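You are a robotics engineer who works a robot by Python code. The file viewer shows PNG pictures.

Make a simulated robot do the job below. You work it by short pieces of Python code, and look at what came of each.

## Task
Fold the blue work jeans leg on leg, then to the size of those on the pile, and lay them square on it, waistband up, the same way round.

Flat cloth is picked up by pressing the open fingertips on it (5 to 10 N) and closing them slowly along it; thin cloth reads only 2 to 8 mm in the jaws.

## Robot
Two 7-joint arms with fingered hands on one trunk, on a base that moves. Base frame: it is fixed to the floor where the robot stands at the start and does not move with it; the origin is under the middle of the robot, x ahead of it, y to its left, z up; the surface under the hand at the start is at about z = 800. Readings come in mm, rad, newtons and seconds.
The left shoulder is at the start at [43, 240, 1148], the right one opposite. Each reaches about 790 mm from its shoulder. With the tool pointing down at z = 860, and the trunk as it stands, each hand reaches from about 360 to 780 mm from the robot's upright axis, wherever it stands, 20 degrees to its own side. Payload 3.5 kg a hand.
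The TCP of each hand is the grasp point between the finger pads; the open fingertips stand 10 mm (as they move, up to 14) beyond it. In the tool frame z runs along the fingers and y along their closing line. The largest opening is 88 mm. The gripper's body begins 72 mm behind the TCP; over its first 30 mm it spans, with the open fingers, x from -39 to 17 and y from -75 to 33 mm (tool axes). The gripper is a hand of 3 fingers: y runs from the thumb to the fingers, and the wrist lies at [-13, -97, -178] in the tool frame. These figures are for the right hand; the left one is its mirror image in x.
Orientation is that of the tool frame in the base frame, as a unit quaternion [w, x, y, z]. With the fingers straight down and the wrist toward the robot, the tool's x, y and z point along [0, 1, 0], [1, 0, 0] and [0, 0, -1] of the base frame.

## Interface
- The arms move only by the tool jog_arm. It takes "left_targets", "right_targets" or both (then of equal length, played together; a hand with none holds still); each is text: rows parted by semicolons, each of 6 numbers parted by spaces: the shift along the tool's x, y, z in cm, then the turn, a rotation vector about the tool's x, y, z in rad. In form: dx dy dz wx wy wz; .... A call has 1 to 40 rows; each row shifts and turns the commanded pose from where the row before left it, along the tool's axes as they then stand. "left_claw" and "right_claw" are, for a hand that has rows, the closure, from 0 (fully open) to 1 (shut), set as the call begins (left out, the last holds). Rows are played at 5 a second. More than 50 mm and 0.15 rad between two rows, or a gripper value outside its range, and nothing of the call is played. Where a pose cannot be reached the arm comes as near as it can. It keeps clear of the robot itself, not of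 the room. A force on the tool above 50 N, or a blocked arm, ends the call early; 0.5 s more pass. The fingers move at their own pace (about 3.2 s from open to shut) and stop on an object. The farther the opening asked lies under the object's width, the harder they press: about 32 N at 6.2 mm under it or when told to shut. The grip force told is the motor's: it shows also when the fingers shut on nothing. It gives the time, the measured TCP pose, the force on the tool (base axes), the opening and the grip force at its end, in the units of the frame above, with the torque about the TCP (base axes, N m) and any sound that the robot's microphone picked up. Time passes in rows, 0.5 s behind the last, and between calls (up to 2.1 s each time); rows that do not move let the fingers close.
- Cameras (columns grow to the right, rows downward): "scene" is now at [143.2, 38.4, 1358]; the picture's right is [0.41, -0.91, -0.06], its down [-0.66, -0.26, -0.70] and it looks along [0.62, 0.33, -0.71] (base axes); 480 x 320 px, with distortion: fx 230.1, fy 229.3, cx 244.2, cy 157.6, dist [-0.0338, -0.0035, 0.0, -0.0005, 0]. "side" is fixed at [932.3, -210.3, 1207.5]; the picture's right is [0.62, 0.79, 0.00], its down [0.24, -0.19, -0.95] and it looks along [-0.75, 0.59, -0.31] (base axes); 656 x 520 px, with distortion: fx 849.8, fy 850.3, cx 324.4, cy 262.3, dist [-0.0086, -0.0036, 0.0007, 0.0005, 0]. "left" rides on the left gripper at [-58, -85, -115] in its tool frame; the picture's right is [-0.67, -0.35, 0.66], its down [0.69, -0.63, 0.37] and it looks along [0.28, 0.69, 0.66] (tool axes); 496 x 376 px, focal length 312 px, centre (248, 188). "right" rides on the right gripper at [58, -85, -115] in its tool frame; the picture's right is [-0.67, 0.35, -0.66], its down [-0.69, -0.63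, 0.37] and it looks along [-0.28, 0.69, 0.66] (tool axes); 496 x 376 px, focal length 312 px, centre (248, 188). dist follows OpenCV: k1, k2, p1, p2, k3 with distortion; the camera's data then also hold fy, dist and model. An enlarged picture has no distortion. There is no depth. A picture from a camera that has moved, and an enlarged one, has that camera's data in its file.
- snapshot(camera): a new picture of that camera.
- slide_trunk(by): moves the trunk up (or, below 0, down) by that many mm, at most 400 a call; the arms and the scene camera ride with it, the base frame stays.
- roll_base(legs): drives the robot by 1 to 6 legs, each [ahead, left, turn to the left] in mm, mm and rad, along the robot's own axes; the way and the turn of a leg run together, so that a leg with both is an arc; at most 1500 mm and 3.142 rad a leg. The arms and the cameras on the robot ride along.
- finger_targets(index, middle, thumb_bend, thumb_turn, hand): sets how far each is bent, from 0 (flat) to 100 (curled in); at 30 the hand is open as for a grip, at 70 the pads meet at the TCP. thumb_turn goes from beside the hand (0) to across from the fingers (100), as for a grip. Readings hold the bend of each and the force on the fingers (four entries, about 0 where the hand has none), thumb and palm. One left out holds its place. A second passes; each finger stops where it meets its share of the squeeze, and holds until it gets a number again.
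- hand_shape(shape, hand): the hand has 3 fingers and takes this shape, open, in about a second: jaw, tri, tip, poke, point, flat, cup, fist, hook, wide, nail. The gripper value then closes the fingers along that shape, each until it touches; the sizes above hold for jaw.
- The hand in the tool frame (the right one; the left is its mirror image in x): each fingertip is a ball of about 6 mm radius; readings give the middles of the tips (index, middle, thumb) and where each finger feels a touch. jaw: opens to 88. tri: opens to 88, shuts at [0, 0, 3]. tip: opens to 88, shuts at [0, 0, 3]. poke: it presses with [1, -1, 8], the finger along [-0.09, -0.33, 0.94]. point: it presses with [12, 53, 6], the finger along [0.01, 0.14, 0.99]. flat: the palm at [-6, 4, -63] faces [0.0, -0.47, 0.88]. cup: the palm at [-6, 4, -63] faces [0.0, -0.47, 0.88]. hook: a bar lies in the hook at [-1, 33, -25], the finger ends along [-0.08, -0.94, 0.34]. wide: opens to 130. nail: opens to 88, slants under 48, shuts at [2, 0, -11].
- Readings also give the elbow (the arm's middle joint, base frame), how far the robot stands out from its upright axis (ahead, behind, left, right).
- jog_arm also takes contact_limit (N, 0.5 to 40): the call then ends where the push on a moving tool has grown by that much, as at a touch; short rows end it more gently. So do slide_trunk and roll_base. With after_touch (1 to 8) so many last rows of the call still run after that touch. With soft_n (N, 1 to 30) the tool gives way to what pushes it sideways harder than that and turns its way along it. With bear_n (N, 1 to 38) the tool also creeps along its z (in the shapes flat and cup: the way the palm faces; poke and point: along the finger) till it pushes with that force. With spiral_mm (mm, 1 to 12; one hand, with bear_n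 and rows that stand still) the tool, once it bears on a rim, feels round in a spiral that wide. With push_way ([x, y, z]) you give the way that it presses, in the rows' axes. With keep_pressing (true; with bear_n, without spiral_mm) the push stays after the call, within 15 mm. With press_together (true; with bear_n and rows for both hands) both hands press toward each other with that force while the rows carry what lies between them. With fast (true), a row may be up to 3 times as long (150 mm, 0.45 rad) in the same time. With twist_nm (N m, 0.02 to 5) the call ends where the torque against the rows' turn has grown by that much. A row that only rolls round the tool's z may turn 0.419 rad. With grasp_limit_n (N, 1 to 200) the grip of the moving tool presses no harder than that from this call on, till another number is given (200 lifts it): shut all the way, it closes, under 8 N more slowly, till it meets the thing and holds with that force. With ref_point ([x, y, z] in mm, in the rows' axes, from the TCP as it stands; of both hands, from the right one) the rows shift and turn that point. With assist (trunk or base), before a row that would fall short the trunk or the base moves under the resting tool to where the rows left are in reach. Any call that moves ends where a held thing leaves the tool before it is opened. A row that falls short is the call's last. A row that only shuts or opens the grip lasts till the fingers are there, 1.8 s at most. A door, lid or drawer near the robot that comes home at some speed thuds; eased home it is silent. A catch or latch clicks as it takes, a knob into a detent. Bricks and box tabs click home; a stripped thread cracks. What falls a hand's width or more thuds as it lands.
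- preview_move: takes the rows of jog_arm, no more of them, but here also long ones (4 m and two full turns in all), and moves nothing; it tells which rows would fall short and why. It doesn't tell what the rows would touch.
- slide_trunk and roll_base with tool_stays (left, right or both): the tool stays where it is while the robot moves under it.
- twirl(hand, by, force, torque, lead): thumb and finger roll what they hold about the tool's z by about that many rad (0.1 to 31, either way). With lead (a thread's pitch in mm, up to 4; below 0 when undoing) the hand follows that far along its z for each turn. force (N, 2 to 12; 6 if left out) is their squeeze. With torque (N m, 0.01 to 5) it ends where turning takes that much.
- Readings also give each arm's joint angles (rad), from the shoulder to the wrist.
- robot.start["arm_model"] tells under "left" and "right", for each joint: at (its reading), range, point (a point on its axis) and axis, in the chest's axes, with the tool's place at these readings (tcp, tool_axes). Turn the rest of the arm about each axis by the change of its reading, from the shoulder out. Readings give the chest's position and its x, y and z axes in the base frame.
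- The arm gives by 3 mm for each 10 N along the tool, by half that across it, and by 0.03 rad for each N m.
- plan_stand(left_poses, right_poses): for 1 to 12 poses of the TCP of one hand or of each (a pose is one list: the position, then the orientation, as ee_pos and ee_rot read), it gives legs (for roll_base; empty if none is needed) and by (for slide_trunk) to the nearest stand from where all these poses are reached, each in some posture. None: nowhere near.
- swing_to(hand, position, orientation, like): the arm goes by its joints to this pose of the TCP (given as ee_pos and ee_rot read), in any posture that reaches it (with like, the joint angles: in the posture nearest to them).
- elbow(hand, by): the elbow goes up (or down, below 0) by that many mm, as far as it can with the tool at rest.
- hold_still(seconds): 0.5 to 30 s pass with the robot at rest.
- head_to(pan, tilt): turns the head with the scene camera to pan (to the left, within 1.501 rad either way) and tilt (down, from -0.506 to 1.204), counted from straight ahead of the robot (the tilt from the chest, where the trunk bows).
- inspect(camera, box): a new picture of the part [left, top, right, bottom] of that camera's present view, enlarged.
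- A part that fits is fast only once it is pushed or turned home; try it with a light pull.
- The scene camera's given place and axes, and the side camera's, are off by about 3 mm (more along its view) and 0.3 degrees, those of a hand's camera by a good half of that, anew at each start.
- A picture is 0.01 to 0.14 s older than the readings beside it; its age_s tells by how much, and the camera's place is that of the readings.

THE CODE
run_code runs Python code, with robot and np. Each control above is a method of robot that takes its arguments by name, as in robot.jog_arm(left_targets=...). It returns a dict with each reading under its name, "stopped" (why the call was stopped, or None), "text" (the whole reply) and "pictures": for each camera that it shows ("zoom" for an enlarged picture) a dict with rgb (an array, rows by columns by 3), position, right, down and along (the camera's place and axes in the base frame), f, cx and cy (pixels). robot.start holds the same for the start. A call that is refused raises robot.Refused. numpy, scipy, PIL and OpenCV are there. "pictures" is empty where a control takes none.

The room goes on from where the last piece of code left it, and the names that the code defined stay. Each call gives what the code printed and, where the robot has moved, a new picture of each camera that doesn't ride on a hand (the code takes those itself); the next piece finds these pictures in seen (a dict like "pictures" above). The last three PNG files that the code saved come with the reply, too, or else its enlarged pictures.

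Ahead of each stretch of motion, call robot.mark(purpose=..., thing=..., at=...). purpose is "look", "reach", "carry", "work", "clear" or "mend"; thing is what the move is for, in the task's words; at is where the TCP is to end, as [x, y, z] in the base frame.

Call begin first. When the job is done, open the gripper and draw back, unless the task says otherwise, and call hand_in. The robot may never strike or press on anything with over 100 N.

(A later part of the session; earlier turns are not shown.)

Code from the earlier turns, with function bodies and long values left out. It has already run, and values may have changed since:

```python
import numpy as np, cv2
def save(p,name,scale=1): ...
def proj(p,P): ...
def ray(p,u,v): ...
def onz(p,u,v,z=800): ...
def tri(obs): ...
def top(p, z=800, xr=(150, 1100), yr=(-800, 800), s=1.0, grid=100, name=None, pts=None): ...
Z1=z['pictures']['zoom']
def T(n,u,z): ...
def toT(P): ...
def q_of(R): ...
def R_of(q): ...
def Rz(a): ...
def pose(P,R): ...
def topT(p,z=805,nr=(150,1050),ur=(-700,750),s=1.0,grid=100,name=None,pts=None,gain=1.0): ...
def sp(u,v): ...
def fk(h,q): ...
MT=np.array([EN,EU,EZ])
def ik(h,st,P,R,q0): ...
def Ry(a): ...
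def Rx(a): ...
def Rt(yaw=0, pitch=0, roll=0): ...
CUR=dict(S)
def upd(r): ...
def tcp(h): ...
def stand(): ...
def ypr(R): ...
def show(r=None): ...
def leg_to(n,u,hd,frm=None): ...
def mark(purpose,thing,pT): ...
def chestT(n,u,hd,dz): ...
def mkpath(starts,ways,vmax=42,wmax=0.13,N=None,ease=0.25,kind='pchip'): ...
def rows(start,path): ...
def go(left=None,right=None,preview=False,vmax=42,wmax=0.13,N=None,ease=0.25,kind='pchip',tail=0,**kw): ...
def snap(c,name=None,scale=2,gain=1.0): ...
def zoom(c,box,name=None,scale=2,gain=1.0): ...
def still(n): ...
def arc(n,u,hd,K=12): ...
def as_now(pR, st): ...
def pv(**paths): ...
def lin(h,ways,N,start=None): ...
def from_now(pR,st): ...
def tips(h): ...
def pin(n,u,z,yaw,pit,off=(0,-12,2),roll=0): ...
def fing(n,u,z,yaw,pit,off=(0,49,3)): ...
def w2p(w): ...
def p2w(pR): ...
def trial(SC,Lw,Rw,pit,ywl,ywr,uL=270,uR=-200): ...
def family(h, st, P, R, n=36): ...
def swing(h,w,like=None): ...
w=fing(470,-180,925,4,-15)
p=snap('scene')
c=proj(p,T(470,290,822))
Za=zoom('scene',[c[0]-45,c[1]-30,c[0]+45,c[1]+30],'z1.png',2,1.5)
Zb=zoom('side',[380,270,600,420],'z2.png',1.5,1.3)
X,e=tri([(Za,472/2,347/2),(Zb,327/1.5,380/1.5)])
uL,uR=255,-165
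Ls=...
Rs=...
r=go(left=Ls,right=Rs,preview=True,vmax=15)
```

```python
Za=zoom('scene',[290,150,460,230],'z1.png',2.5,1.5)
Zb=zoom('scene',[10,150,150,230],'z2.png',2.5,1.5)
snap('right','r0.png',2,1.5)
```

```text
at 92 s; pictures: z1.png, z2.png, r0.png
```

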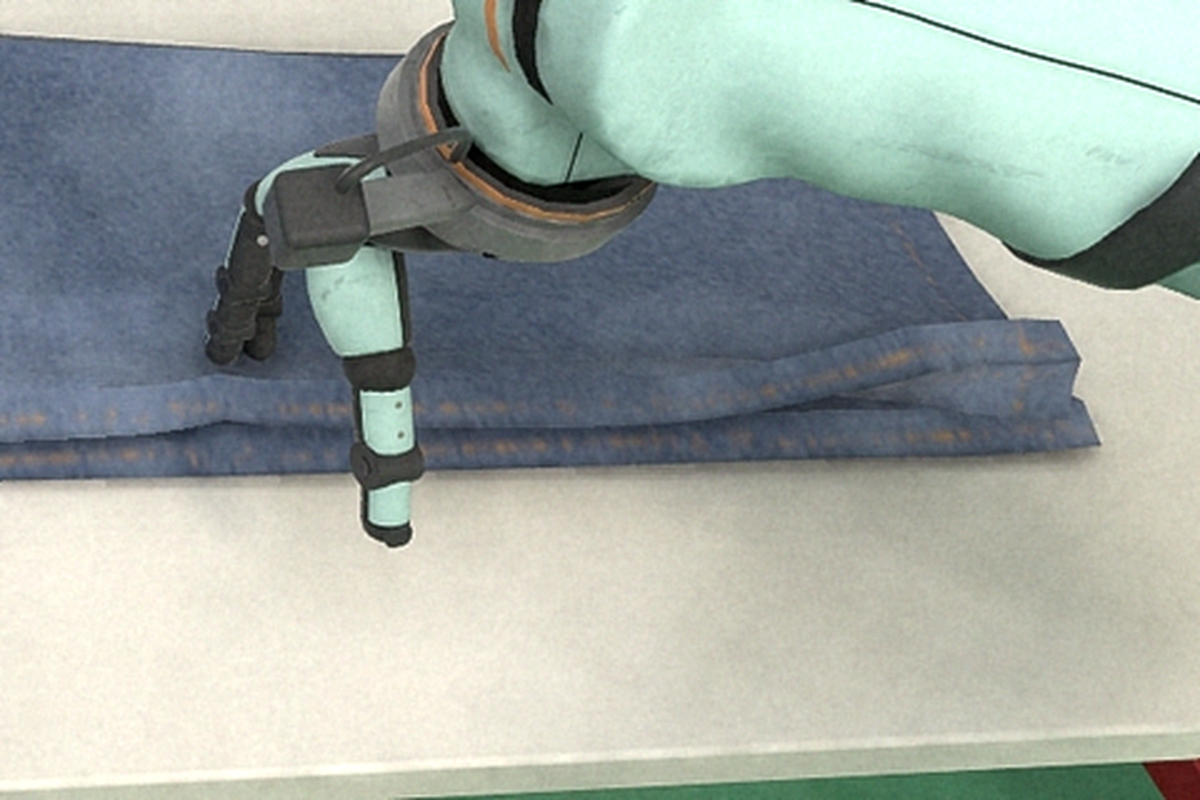

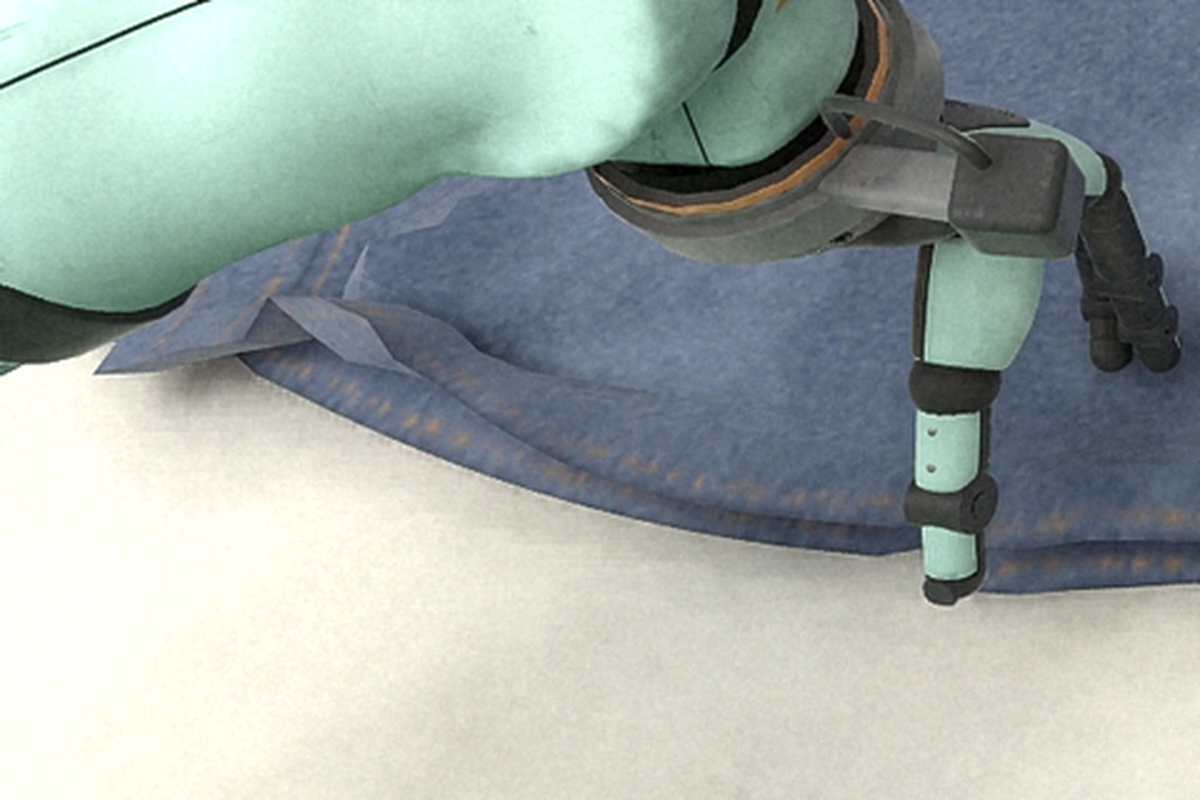

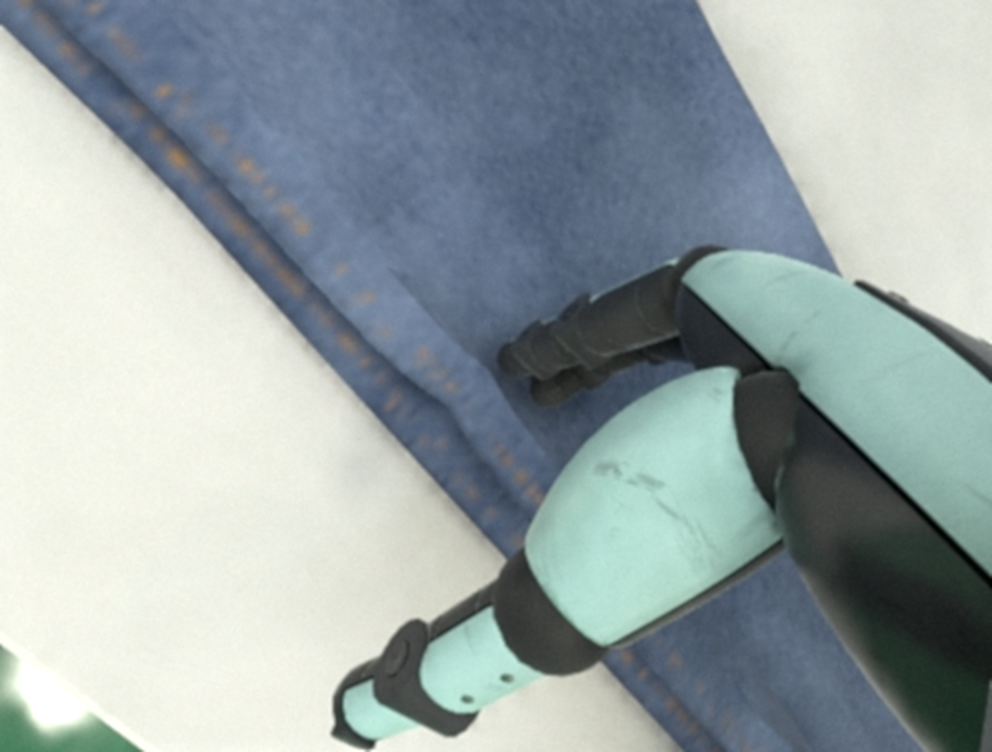

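```python
Ls=[fing(420,330,838,-8,-24),fing(462,455,838,-14,-24),fing(460,487,820,-16,-24),fing(425,497,821,-16,-24),fing(395,506,829,-16,-24),fing(366,514,839,-16,-22),fing(360,510,880,-16,-15)]
Rs=[fing(392,-240,838,2,-24),fing(408,-400,836,0,-24),fing(405,-440,818,0,-24),fing(372,-441,819,0,-24),fing(346,-441,827,0,-24),fing(320,-441,836,0,-22),fing(325,-441,880,0,-15)]
r=go(left=Ls,right=Rs,preview=True,vmax=22)
if 'every row' in r['text']:
    mark('mend','turned-back edge of the blue work jeans',Rs[-1][:3])
    go(left=Ls,right=Rs,vmax=22,ease=0.12)
    snap('scene','s1.png',2.5,1.3); snap('left','l0.png',2,1.4); snap('right','r0.png',2,1.4)
```

```text
rows 27
every row is in reach
left fingertips at the last pose, as now bent (base frame): [[136.0, 604.0, 881.0], [135.0, 618.0, 880.0], [40.0, 598.0, 907.0]]
right fingertips at the last pose, as now bent (base frame): [[467.0, -277.0, 881.0], [474.0, -289.0, 880.0], [382.0, -318.0, 909.0]]
rows 25
stopped: None  t 100.4
   ["left joints allow a turn about the tool's z of: [1.047, -2.269]", "right joints allow a turn about the tool's z of: [2.094, -0.873]"]
stand -129 45 -0.1 chest z 1073.1
left [314.9 522.  895.6] ypr [-16.2 -15.2  -0.1] F [-1.1 -0.7  0.7] w 81.4 gf 0.1 ff [0.1, 0.0, 0.1, 0.0, 0.0, 0.0] elb [ -14.  583. 1109.] q [-0.06  1.72  0.26  1.77  2.11 -1.33  0.31]
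right [ 278.6 -440.5  896.7] ypr [  0.  -15.1   0.1] F [-0.1  0.3 -1.3] w 80.9 gf 0.1 ff [0.0, 0.1, 0.0, 0.1, 0.1, 0.0] elb [ -28. -450. 1226.] q [ 0.56  2.2  -0.75  1.96  2.21 -0.78  0.32]
at 103 s; pictures: scene, side, s1.png, l0.png, r0.png
```

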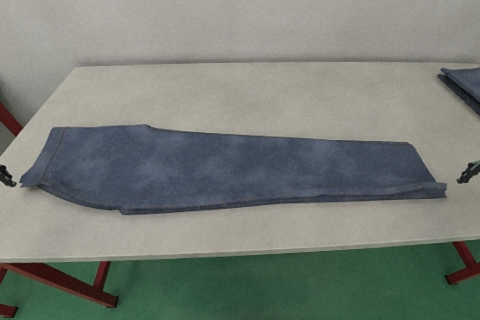

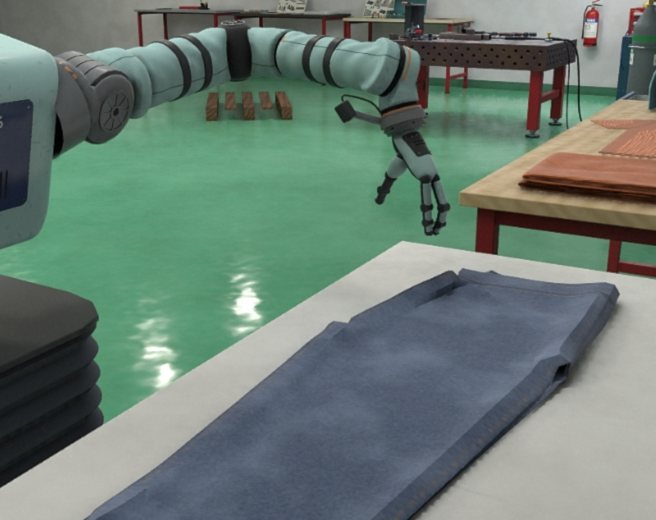

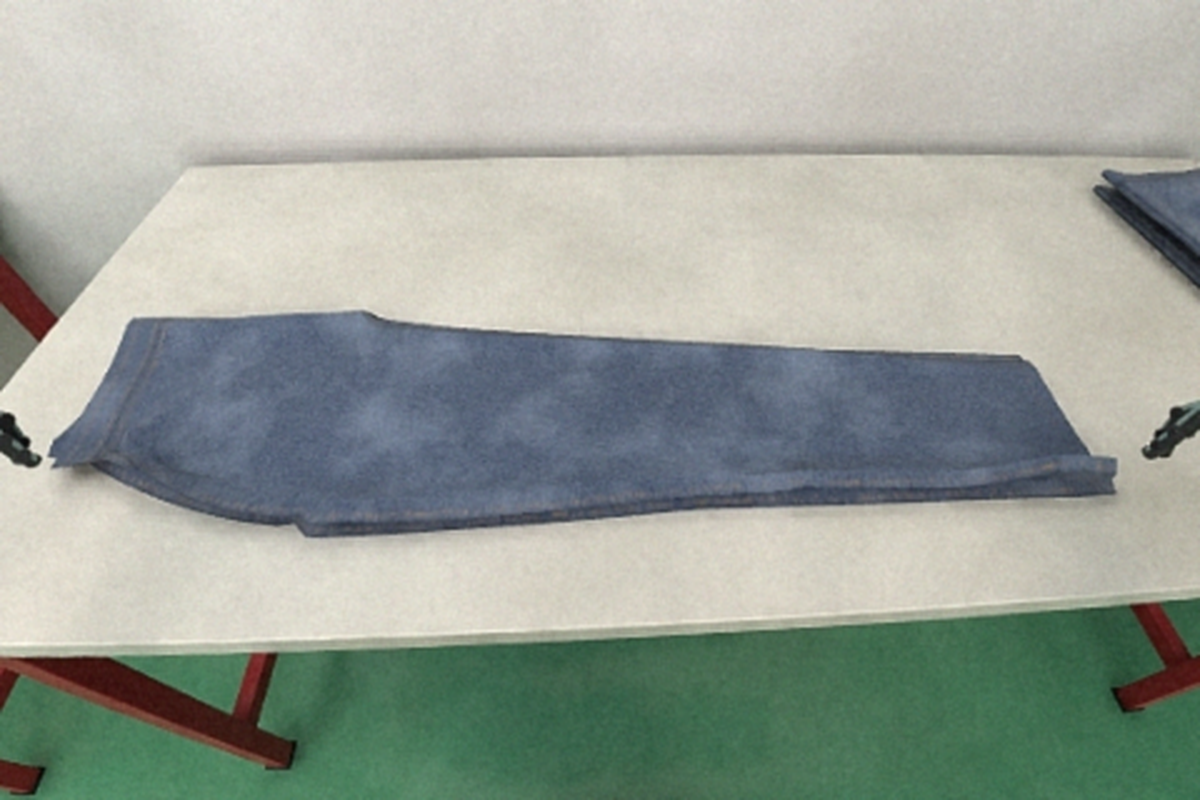

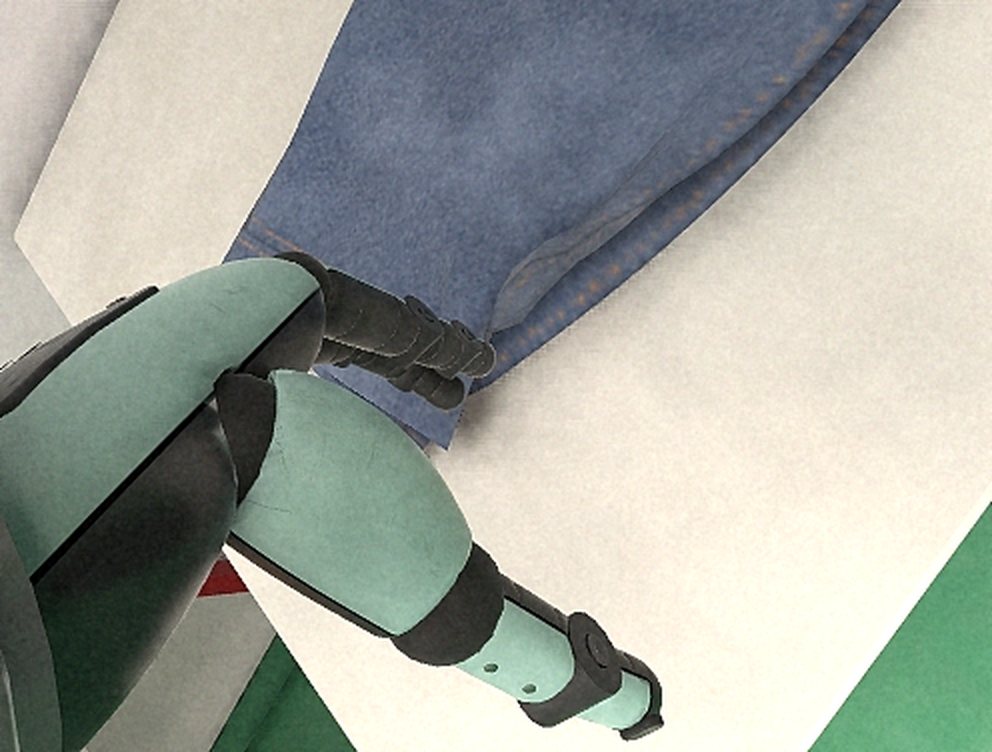

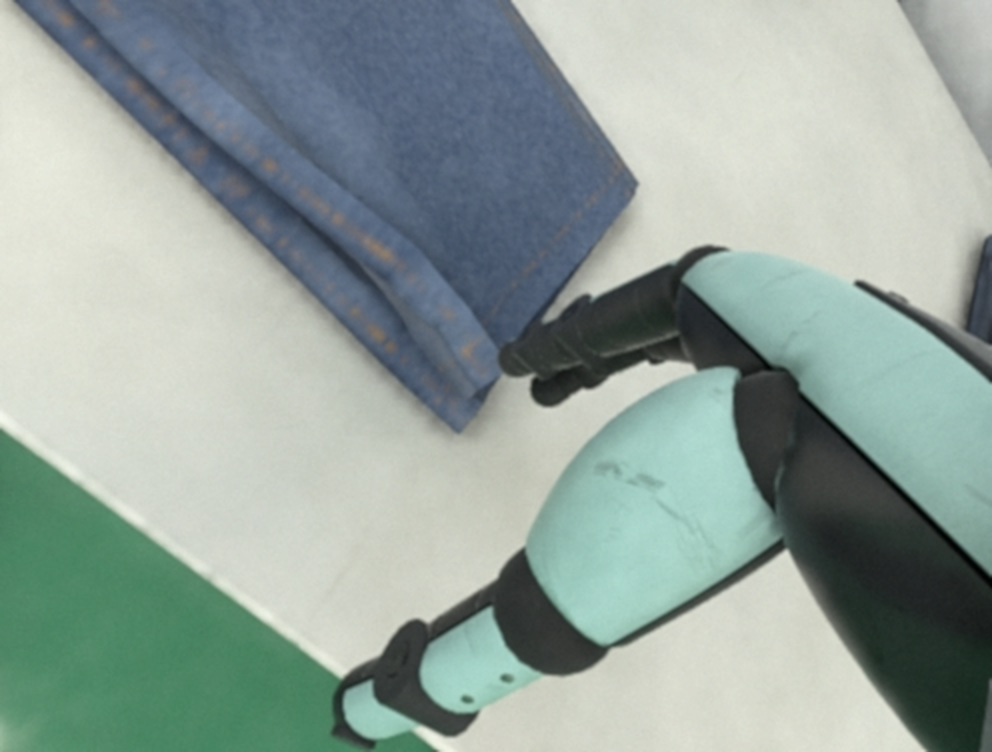

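```python
p=snap('scene'); topT(p,z=812,name='t0.png',gain=1.4,nr=(200,750),ur=(-550,700),s=1.2,grid=50)
Zc=zoom('scene',[420,55,480,125],'z1.png',2,1.6); print(Zc['rgb'].shape)
q=dict(Z1); q['rgb']=np.clip(Z1['rgb']*1.7,0,255); save(q,'z2.png',3)
```

```text
(320, 480, 3)
at 106 s; pictures: t0.png, z1.png, z2.png
```

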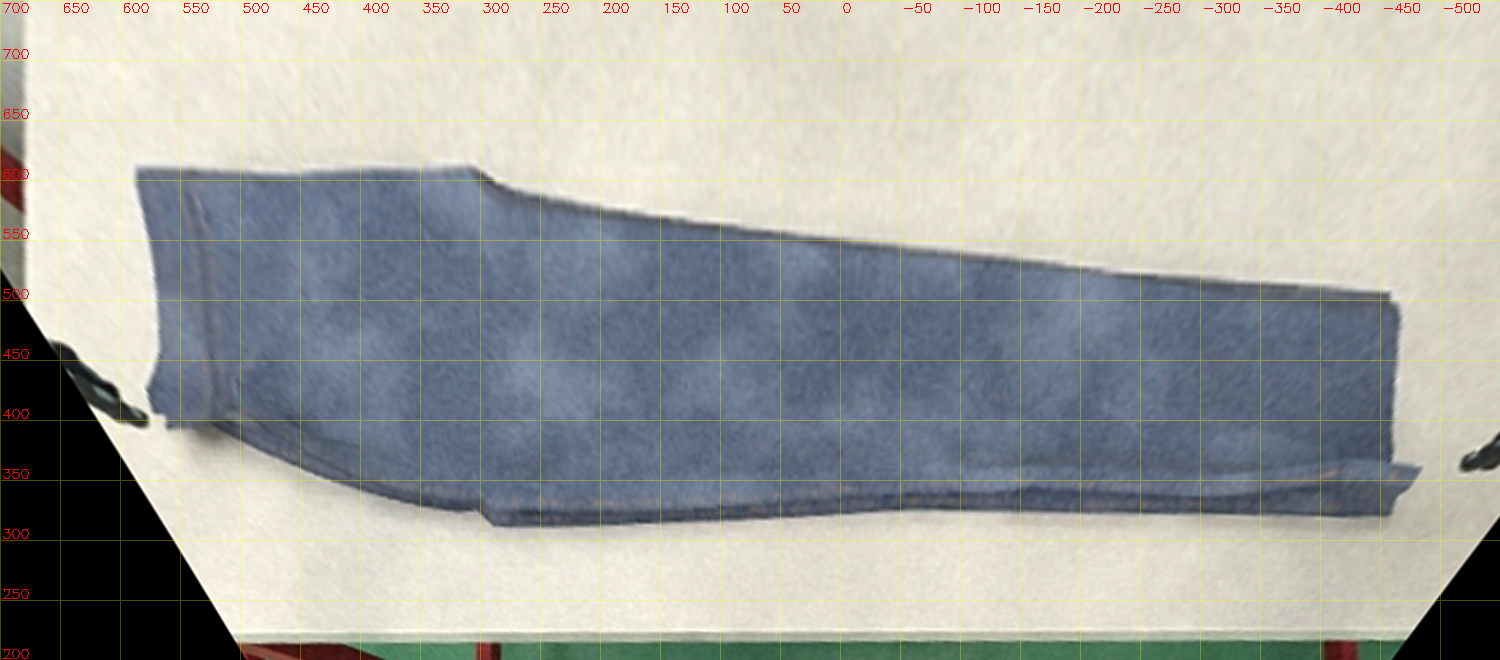

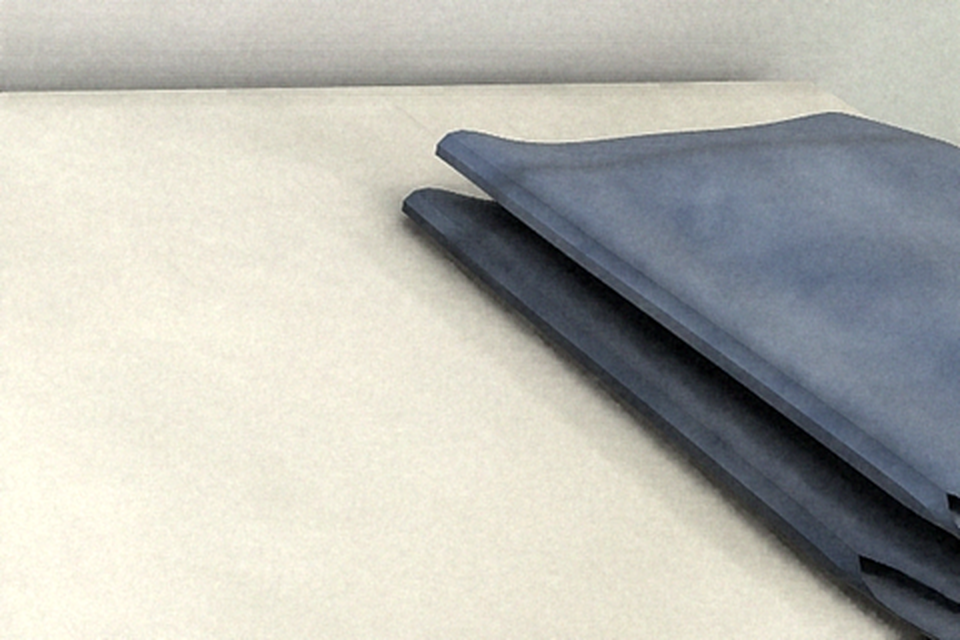

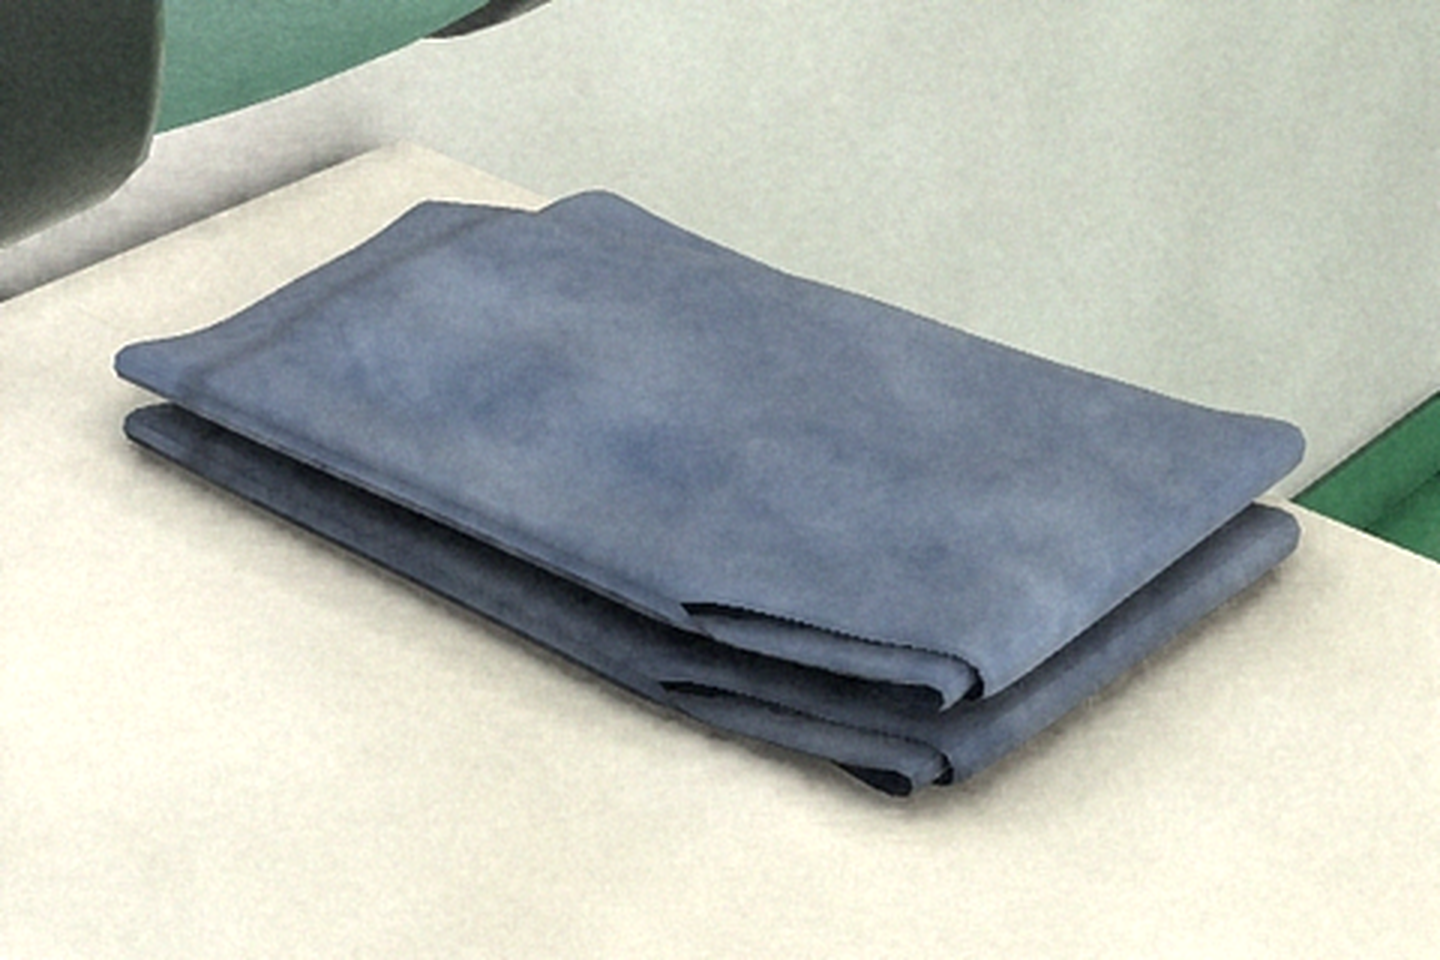

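```python
for nm,a,b in(('top FL',(114,362),(435,152)),('bot FL',(123,425),(402,208)),('top crotch',(681,603),(947,494)),('bot crotch',(661,682),(858,556)),('top waist R',(428,201),(828,113))):
    X,e=tri([(Z1,(a[0]+.5)/3-.5,(a[1]+.5)/3-.5),(Zc,(b[0]+.5)/2-.5,(b[1]+.5)/2-.5)]); print(nm,np.round(toT(X)),e)
for nm,a,zs in(('bot near-left fold',(912,785),(805,812)),('bot near-right fold',(1298,532),(808,815,822)),('bot FL',(123,425),(808,815,822)),('top near-left',(946,700),(840,848,855)),('top near-right',(1305,440),(845,852,860)),('top FL',(114,362),(845,852,860)),('top knee R',(600,190),(852,860,868)),('top waist mid',(300,282),(845,852,860)),('top near mid',(1130,585),(840,848,856))):
    print(nm,[np.round(toT(onz(Z1,(a[0]+.5)/3-.5,(a[1]+.5)/3-.5,z))) for z in zs])
```

```text
top FL [ 879. -791.  836.] [array([1.9, 0.9]), array([-1.7, -2. ])]
bot FL [ 876. -791.  810.] [array([1.9, 0.9]), array([-1.7, -2. ])]
top crotch [ 598. -784.  855.] [array([0.7, 0.2]), array([-1. , -0.8])]
bot crotch [ 598. -776.  827.] [array([0.3, 0. ]), array([-0.4, -0.4])]
top waist R [ 877. -967.  850.] [array([-0.6, -0.4]), array([0.8, 0.7])]
bot near-left fold [array([ 516., -815.,  805.]), array([ 511., -806.,  812.])]
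bot near-right fold [array([  502., -1066.,   808.]), array([  497., -1054.,   815.]), array([  492., -1042.,   822.])]
bot FL [array([ 882., -794.,  808.]), array([ 873., -785.,  815.]), array([ 863., -776.,  822.])]
top near-left [array([ 511., -819.,  840.]), array([ 505., -808.,  848.]), array([ 499., -798.,  855.])]
top near-right [array([  509., -1067.,   845.]), array([  504., -1054.,   852.]), array([  497., -1039.,   860.])]
top FL [array([ 869., -779.,  845.]), array([ 859., -770.,  852.]), array([ 847., -759.,  860.])]
top knee R [array([  831., -1027.,   852.]), array([  820., -1013.,   860.]), array([ 809., -998.,  868.])]
top waist mid [array([ 868., -881.,  845.]), array([ 858., -870.,  852.]), array([ 846., -858.,  860.])]
top near mid [array([ 505., -930.,  840.]), array([ 499., -918.,  848.]), array([ 493., -905.,  856.])]
at 106 s; pictures: none, as the robot has not moved
```

```python
A2=[(360,-440,885,45,-6),(412,-434,858,85,0),(416,-433,840,90,0)]
def pin2(u,z,pit,n=416,yaw=90): return pin(n,u,z,yaw,pit,off=(0,8,2))
F2=[pin2(-405,850,0),pin2(-340,920,-4),pin2(-240,995,-8),pin2(-160,1020,-12,n=420),pin2(-70,985,-14,n=422),pin2(20,910,-14,n=424),pin2(88,838,-10,n=424)]
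a=lin('right',A2+[(416,-433,810,90,0)],14); b=lin('right',F2+[pin2(150,845,20,n=424),pin2(200,850,25,n=424)],26,start=a[-1])
pv(right=a+b)
```

```text
every row is in reach
at 108 s; pictures: scene, side
```

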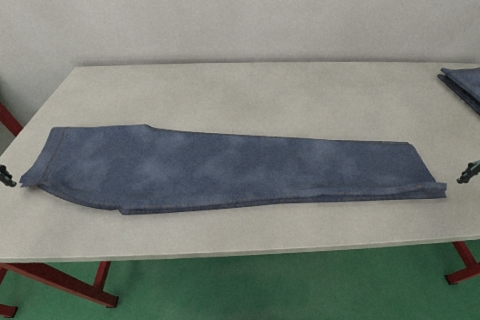

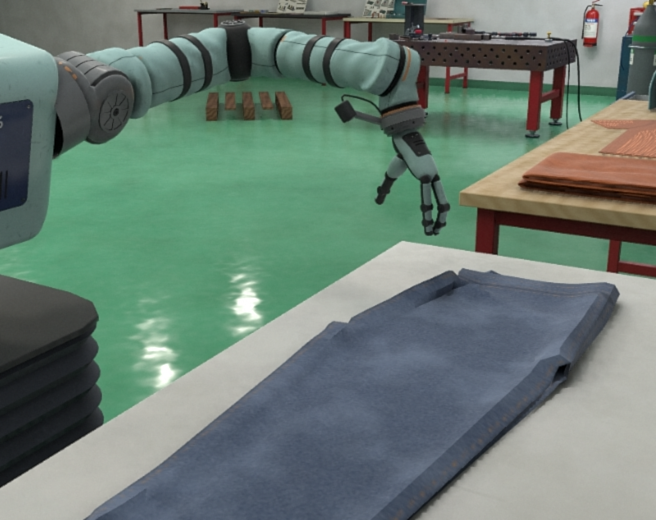

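```python
mark('reach','hems of the blue work jeans',A2[-1][:3])
go(right=A2,right_claw=0.43)
p=snap('right','r0.png',2,1.4); print(np.round(tips('right')))
topT(p,z=806,nr=(280,560),ur=(-560,-250),s=3,grid=50,name='t1.png',gain=1.4,pts=tips('right'))
zoom('scene',[370,120,480,210],'z1.png',2.2,1.4)
```

```text
rows 14
stopped: None  t 111.8
   ["right joints allow a turn about the tool's z of: [3.316, -0.175]"]
stand -129 45 -0.1 chest z 1073.5
left [315.3 522.1 895.6] ypr [-16.2 -15.2  -0.1] F [-0.3 -1.5 -0.7] w 81.4 gf 0.0 ff [0.0, 0.1, 0.1, 0.1, 0.1, 0.1] elb [ -14.  583. 1109.] q [-0.06  1.72  0.26  1.77  2.1  -1.33  0.31]
right [ 415.7 -434.4  839.9] ypr [90.  -0.3  0.1] F [ 0.1  0.9 -0.3] w 50.3 gf 0.1 ff [0.0, 0.1, 0.0, 0.0, 0.1, 0.0] elb [ 160. -421. 1023.] q [ 1.12  1.16 -0.57  0.7   2.64 -2.2  -1.02]
[[ 410. -404.  836.]
 [ 424. -403.  837.]
 [ 415. -466.  837.]]
at 113 s; pictures: scene, side, r0.png, t1.png, z1.png
```

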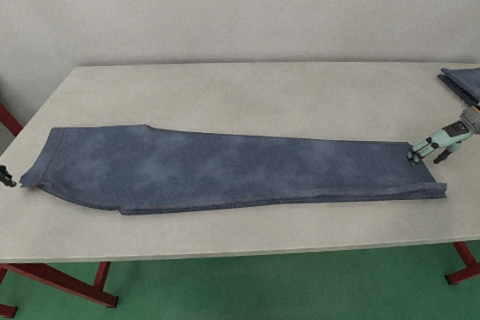

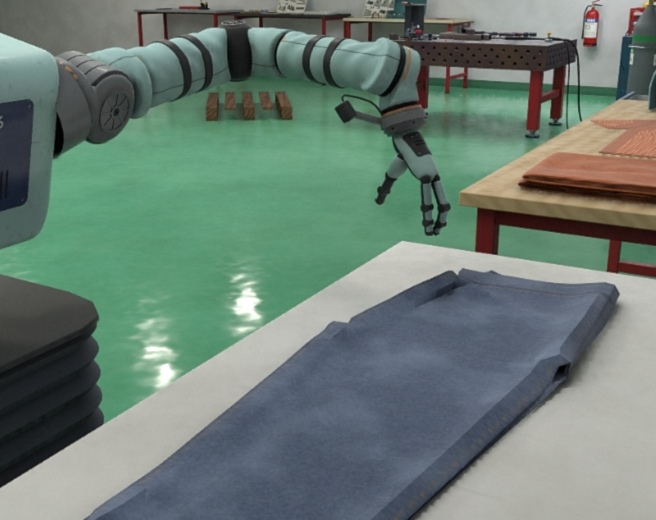

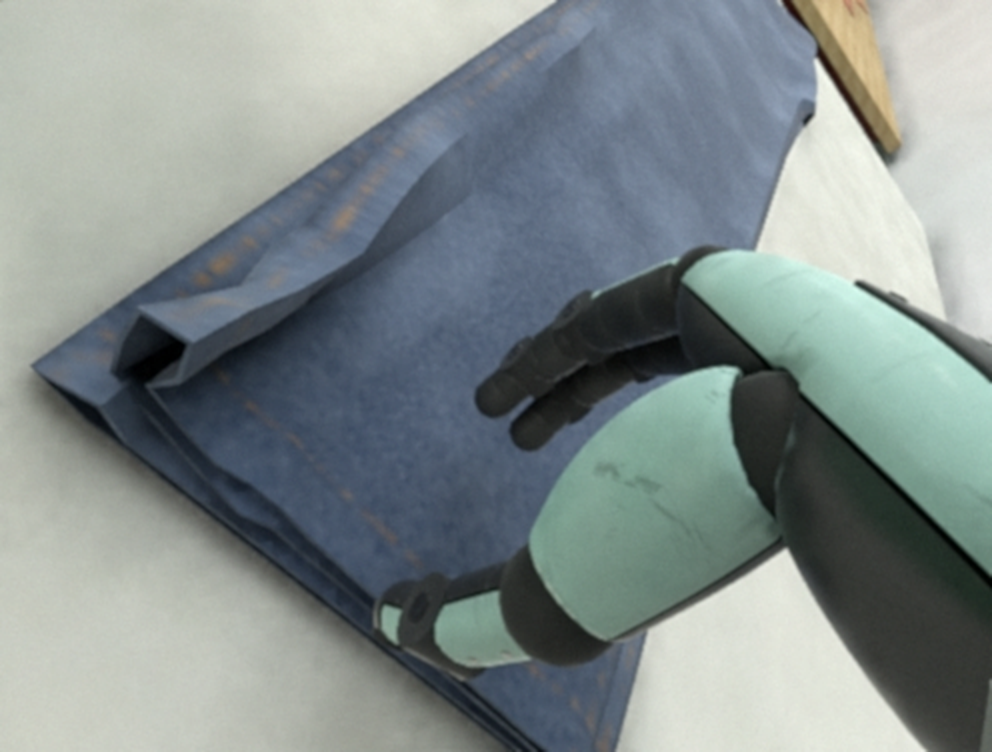

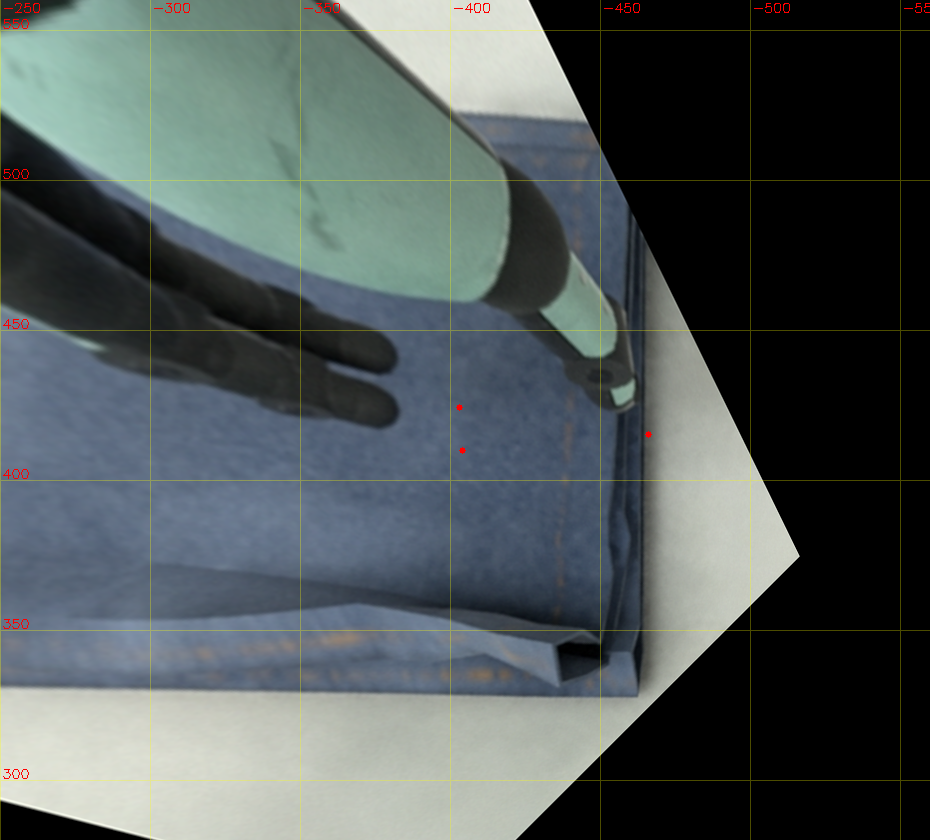

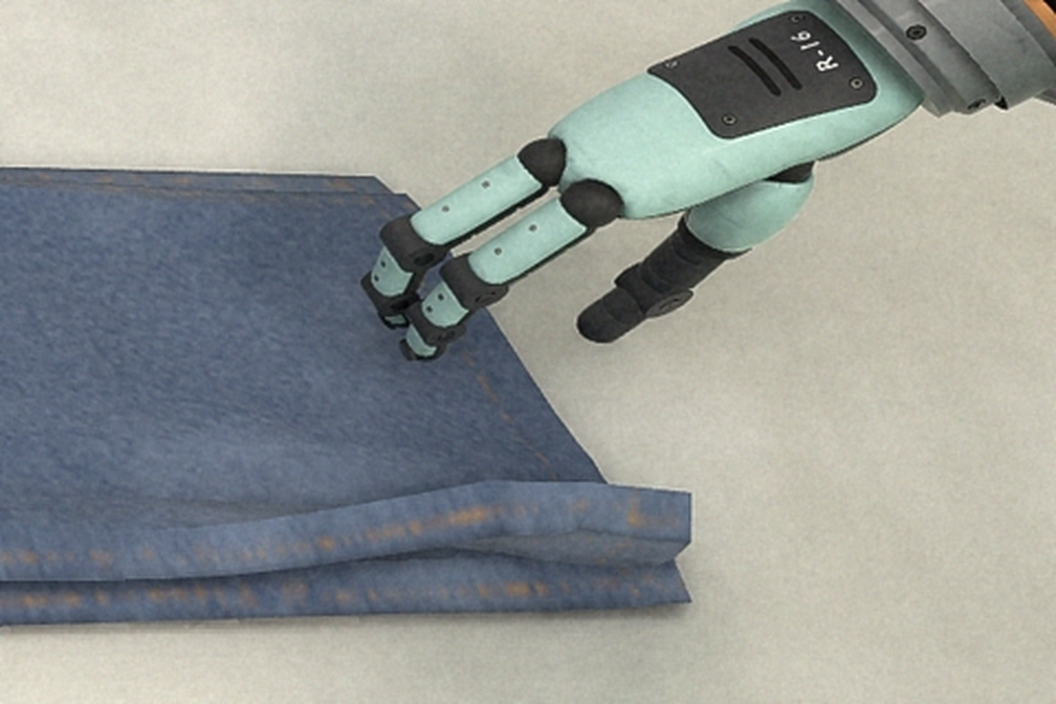

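```python
mark('reach','hems of the blue work jeans',(418,-425,813))
st=tcp('right'); o=lin('right',[(417,-427,828,90,0),(418,-425,817,90,0)],3)
show(robot.jog_arm(right_targets=rows(st,o)+'; '+still(7),bear_n=8))
print(np.round(tips('right')))
snap('right','r0.png',2,1.4)
mark('work','hems of the blue work jeans',(418,-425,813))
show(robot.jog_arm(right_targets=still(9),bear_n=8,right_claw=1.0))
print(CUR['right_fingertips'],CUR['right_bend'])
p=snap('right','r1.png',2,1.4)
zoom('scene',[370,120,480,210],'z1.png',2.2,1.4)
```

```text
stopped: None  t 115.9
   ["right joints allow a turn about the tool's z of: [3.316, -0.175]"]
stand -129 45 -0.1 chest z 1073.4
left [314.7 522.4 895.5] ypr [-16.2 -15.2  -0.1] F [-0.3 -0.5  0.9] w 81.4 gf 0.0 ff [0.1, 0.0, 0.0, 0.0, 0.0, 0.0] elb [ -14.  583. 1109.] q [-0.06  1.72  0.26  1.77  2.1  -1.32  0.31]
right [ 417.7 -424.7  814.2] ypr [89.8  0.2 -0. ] F [-1.7 -2.   8.3] w 50.0 gf 0.1 ff [0.1, 0.0, 0.0, 0.0, 0.0, 0.1] elb [ 162. -415. 1009.] q [ 1.09  1.11 -0.56  0.68  2.59 -2.14 -1.07]
[[ 413. -394.  811.]
 [ 426. -393.  811.]
 [ 418. -456.  812.]]
stopped: None  t 121.7
   ["right joints allow a turn about the tool's z of: [3.316, -0.175]"]
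stand -129 45 -0.1 chest z 1073.4
left [314.8 523.1 895.2] ypr [-16.2 -15.2  -0.1] F [ 0.1 -0.6  1. ] w 81.4 gf 0.1 ff [0.1, 0.1, 0.1, 0.1, 0.0, 0.0] elb [ -14.  583. 1109.] q [-0.06  1.72  0.26  1.77  2.1  -1.33  0.31]
right [ 418.6 -422.4  813.6] ypr [90.   0.4 -0.1] F [1.3 2.5 7.8] w 11.7 gf 31.7 ff [0.0, 0.0, 0.0, 0.0, 0.1, 0.1] elb [ 162. -414. 1008.] q [ 1.09  1.11 -0.56  0.68  2.59 -2.14 -1.08]
[[3.5, 20.6, 2.8], [-9.4, 17.7, 2.7], [2.0, 6.6, -1.6]] [57.0, 60.0, 71.0, 100.0]
at 123 s; pictures: scene, side, r0.png, r1.png, z1.png
```

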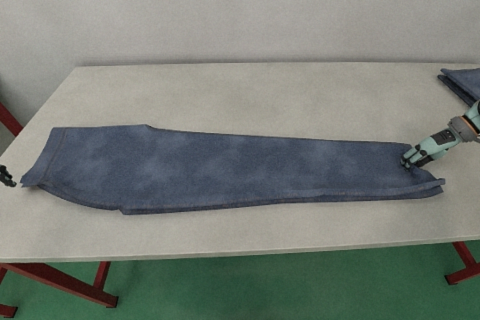

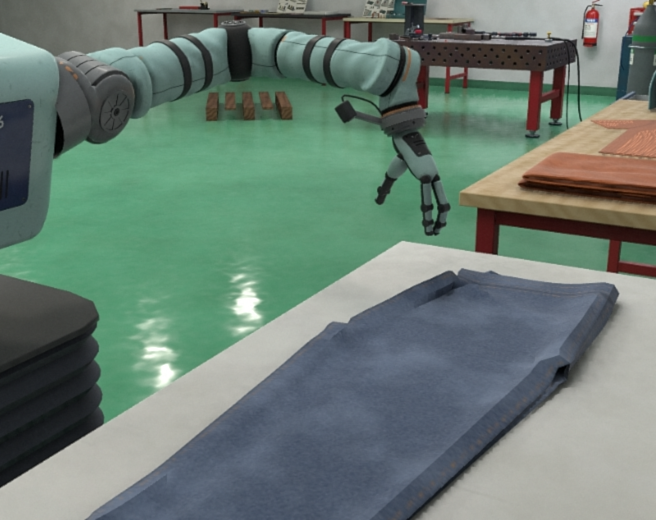

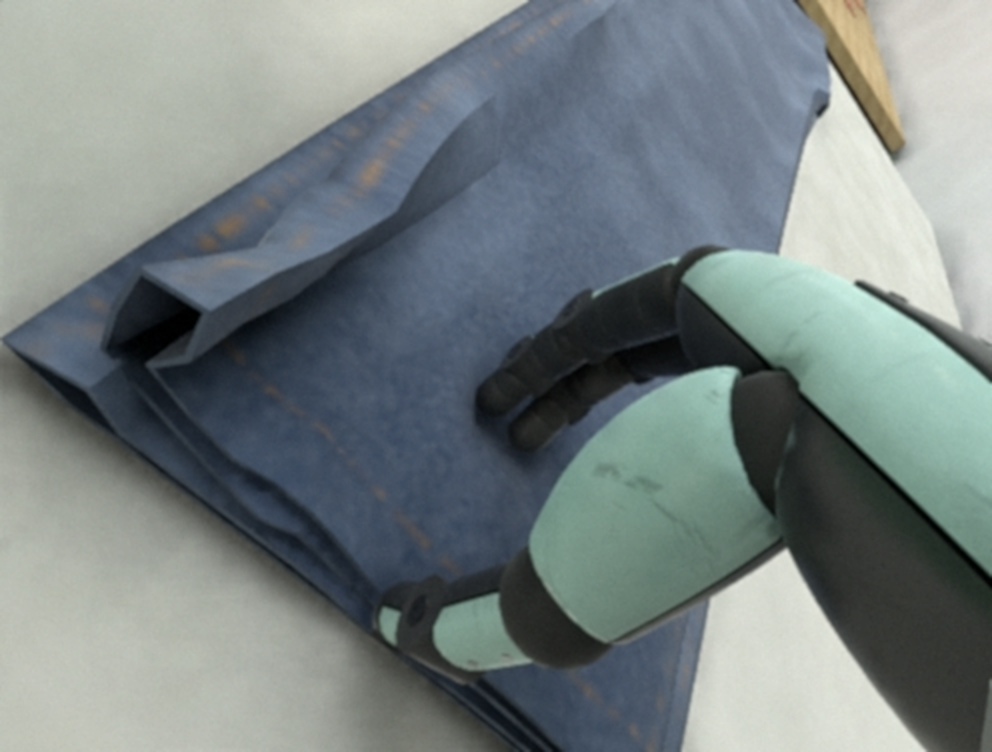

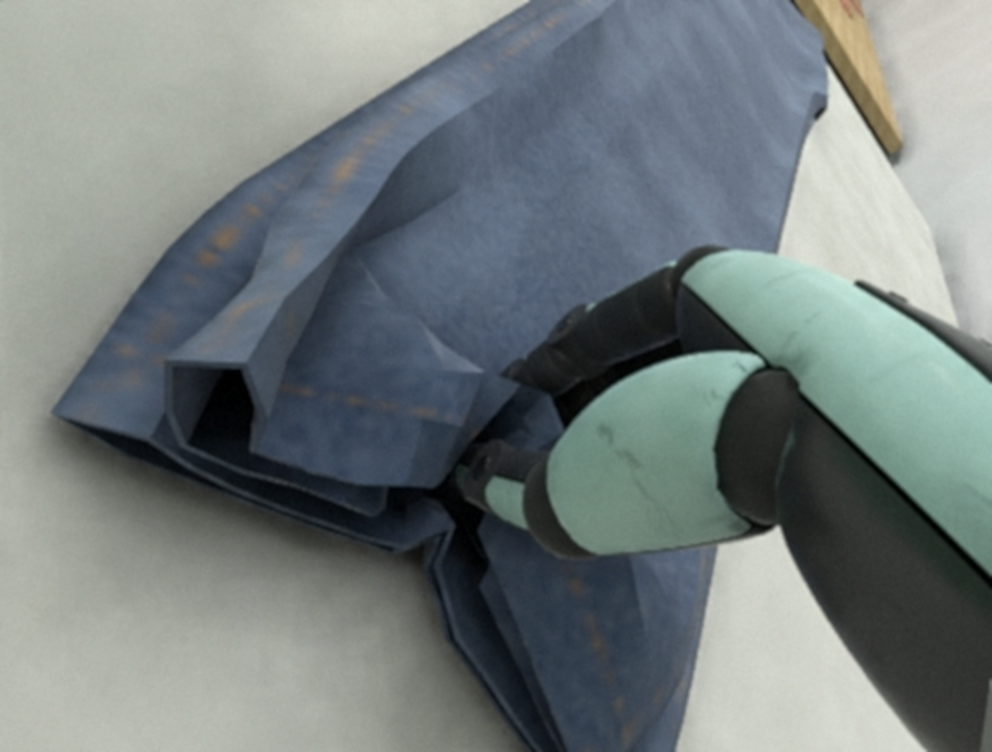

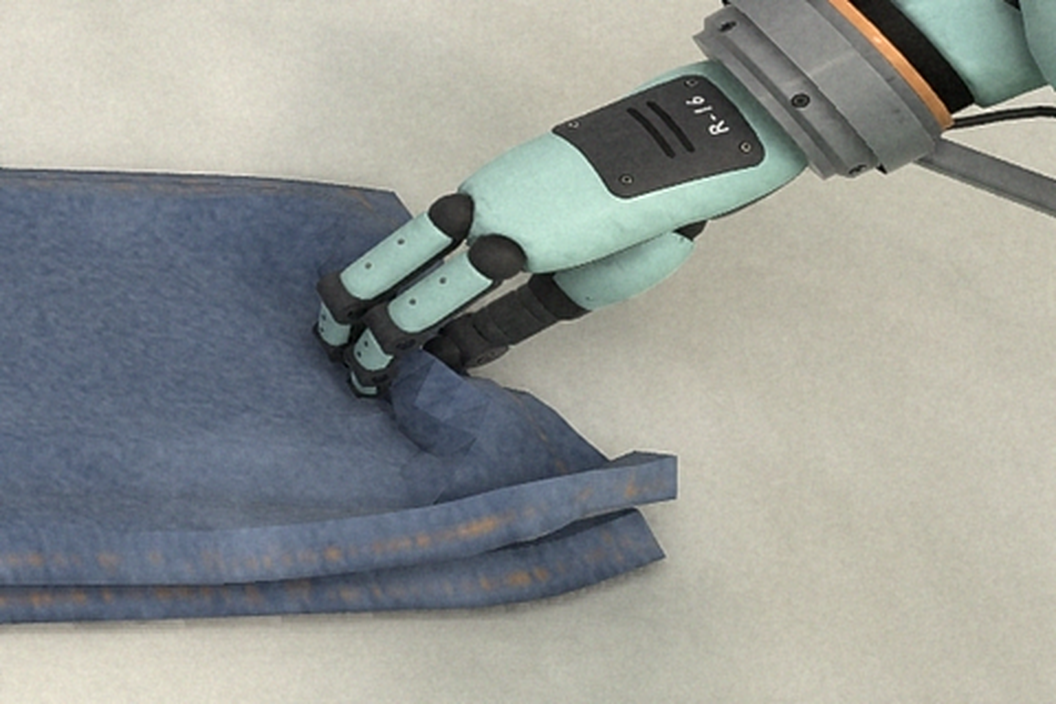

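```python
def pin2(u,z,pit,n=419,yaw=90): return pin(n,u,z,yaw,pit,off=(0,13,2))
mark('work','legs of the blue work jeans',pin2(-385,875,-2)[:3])
go(right=[pin2(-406,835,0),pin2(-385,875,-2)],vmax=16)
print(CUR['right_fingertips'],CUR['right_bend'])
p=snap('right','r1.png',2,1.4)
zoom('scene',[350,100,480,210],'z1.png',2.2,1.4)
```

```text
rows 5
stopped: None  t 124.6
   ["right joints allow a turn about the tool's z of: [3.142, -0.349]"]
stand -129 45 -0.1 chest z 1073.3
left [315.5 522.1 895.7] ypr [-16.2 -15.2  -0.1] F [-1.3 -0.1  0.5] w 81.4 gf 0.1 ff [0.0, 0.1, 0.0, 0.0, 0.0, 0.1] elb [ -14.  583. 1109.] q [-0.06  1.72  0.26  1.77  2.1  -1.33  0.31]
right [ 417.9 -399.5  874. ] ypr [90.1 -2.   0.3] F [ 1.8 -0.  -3.2] w 11.1 gf 32.5 ff [0.0, 0.1, 0.1, 0.1, 0.0, 0.1] elb [ 147. -432. 1033.] q [ 1.1   1.22 -0.56  0.95  2.66 -2.15 -0.85]
[[3.5, 20.6, 2.8], [-9.4, 17.0, 2.8], [2.0, 6.6, -1.6]] [57.0, 61.0, 70.0, 100.0]
at 126 s; pictures: scene, side, r1.png, z1.png
```

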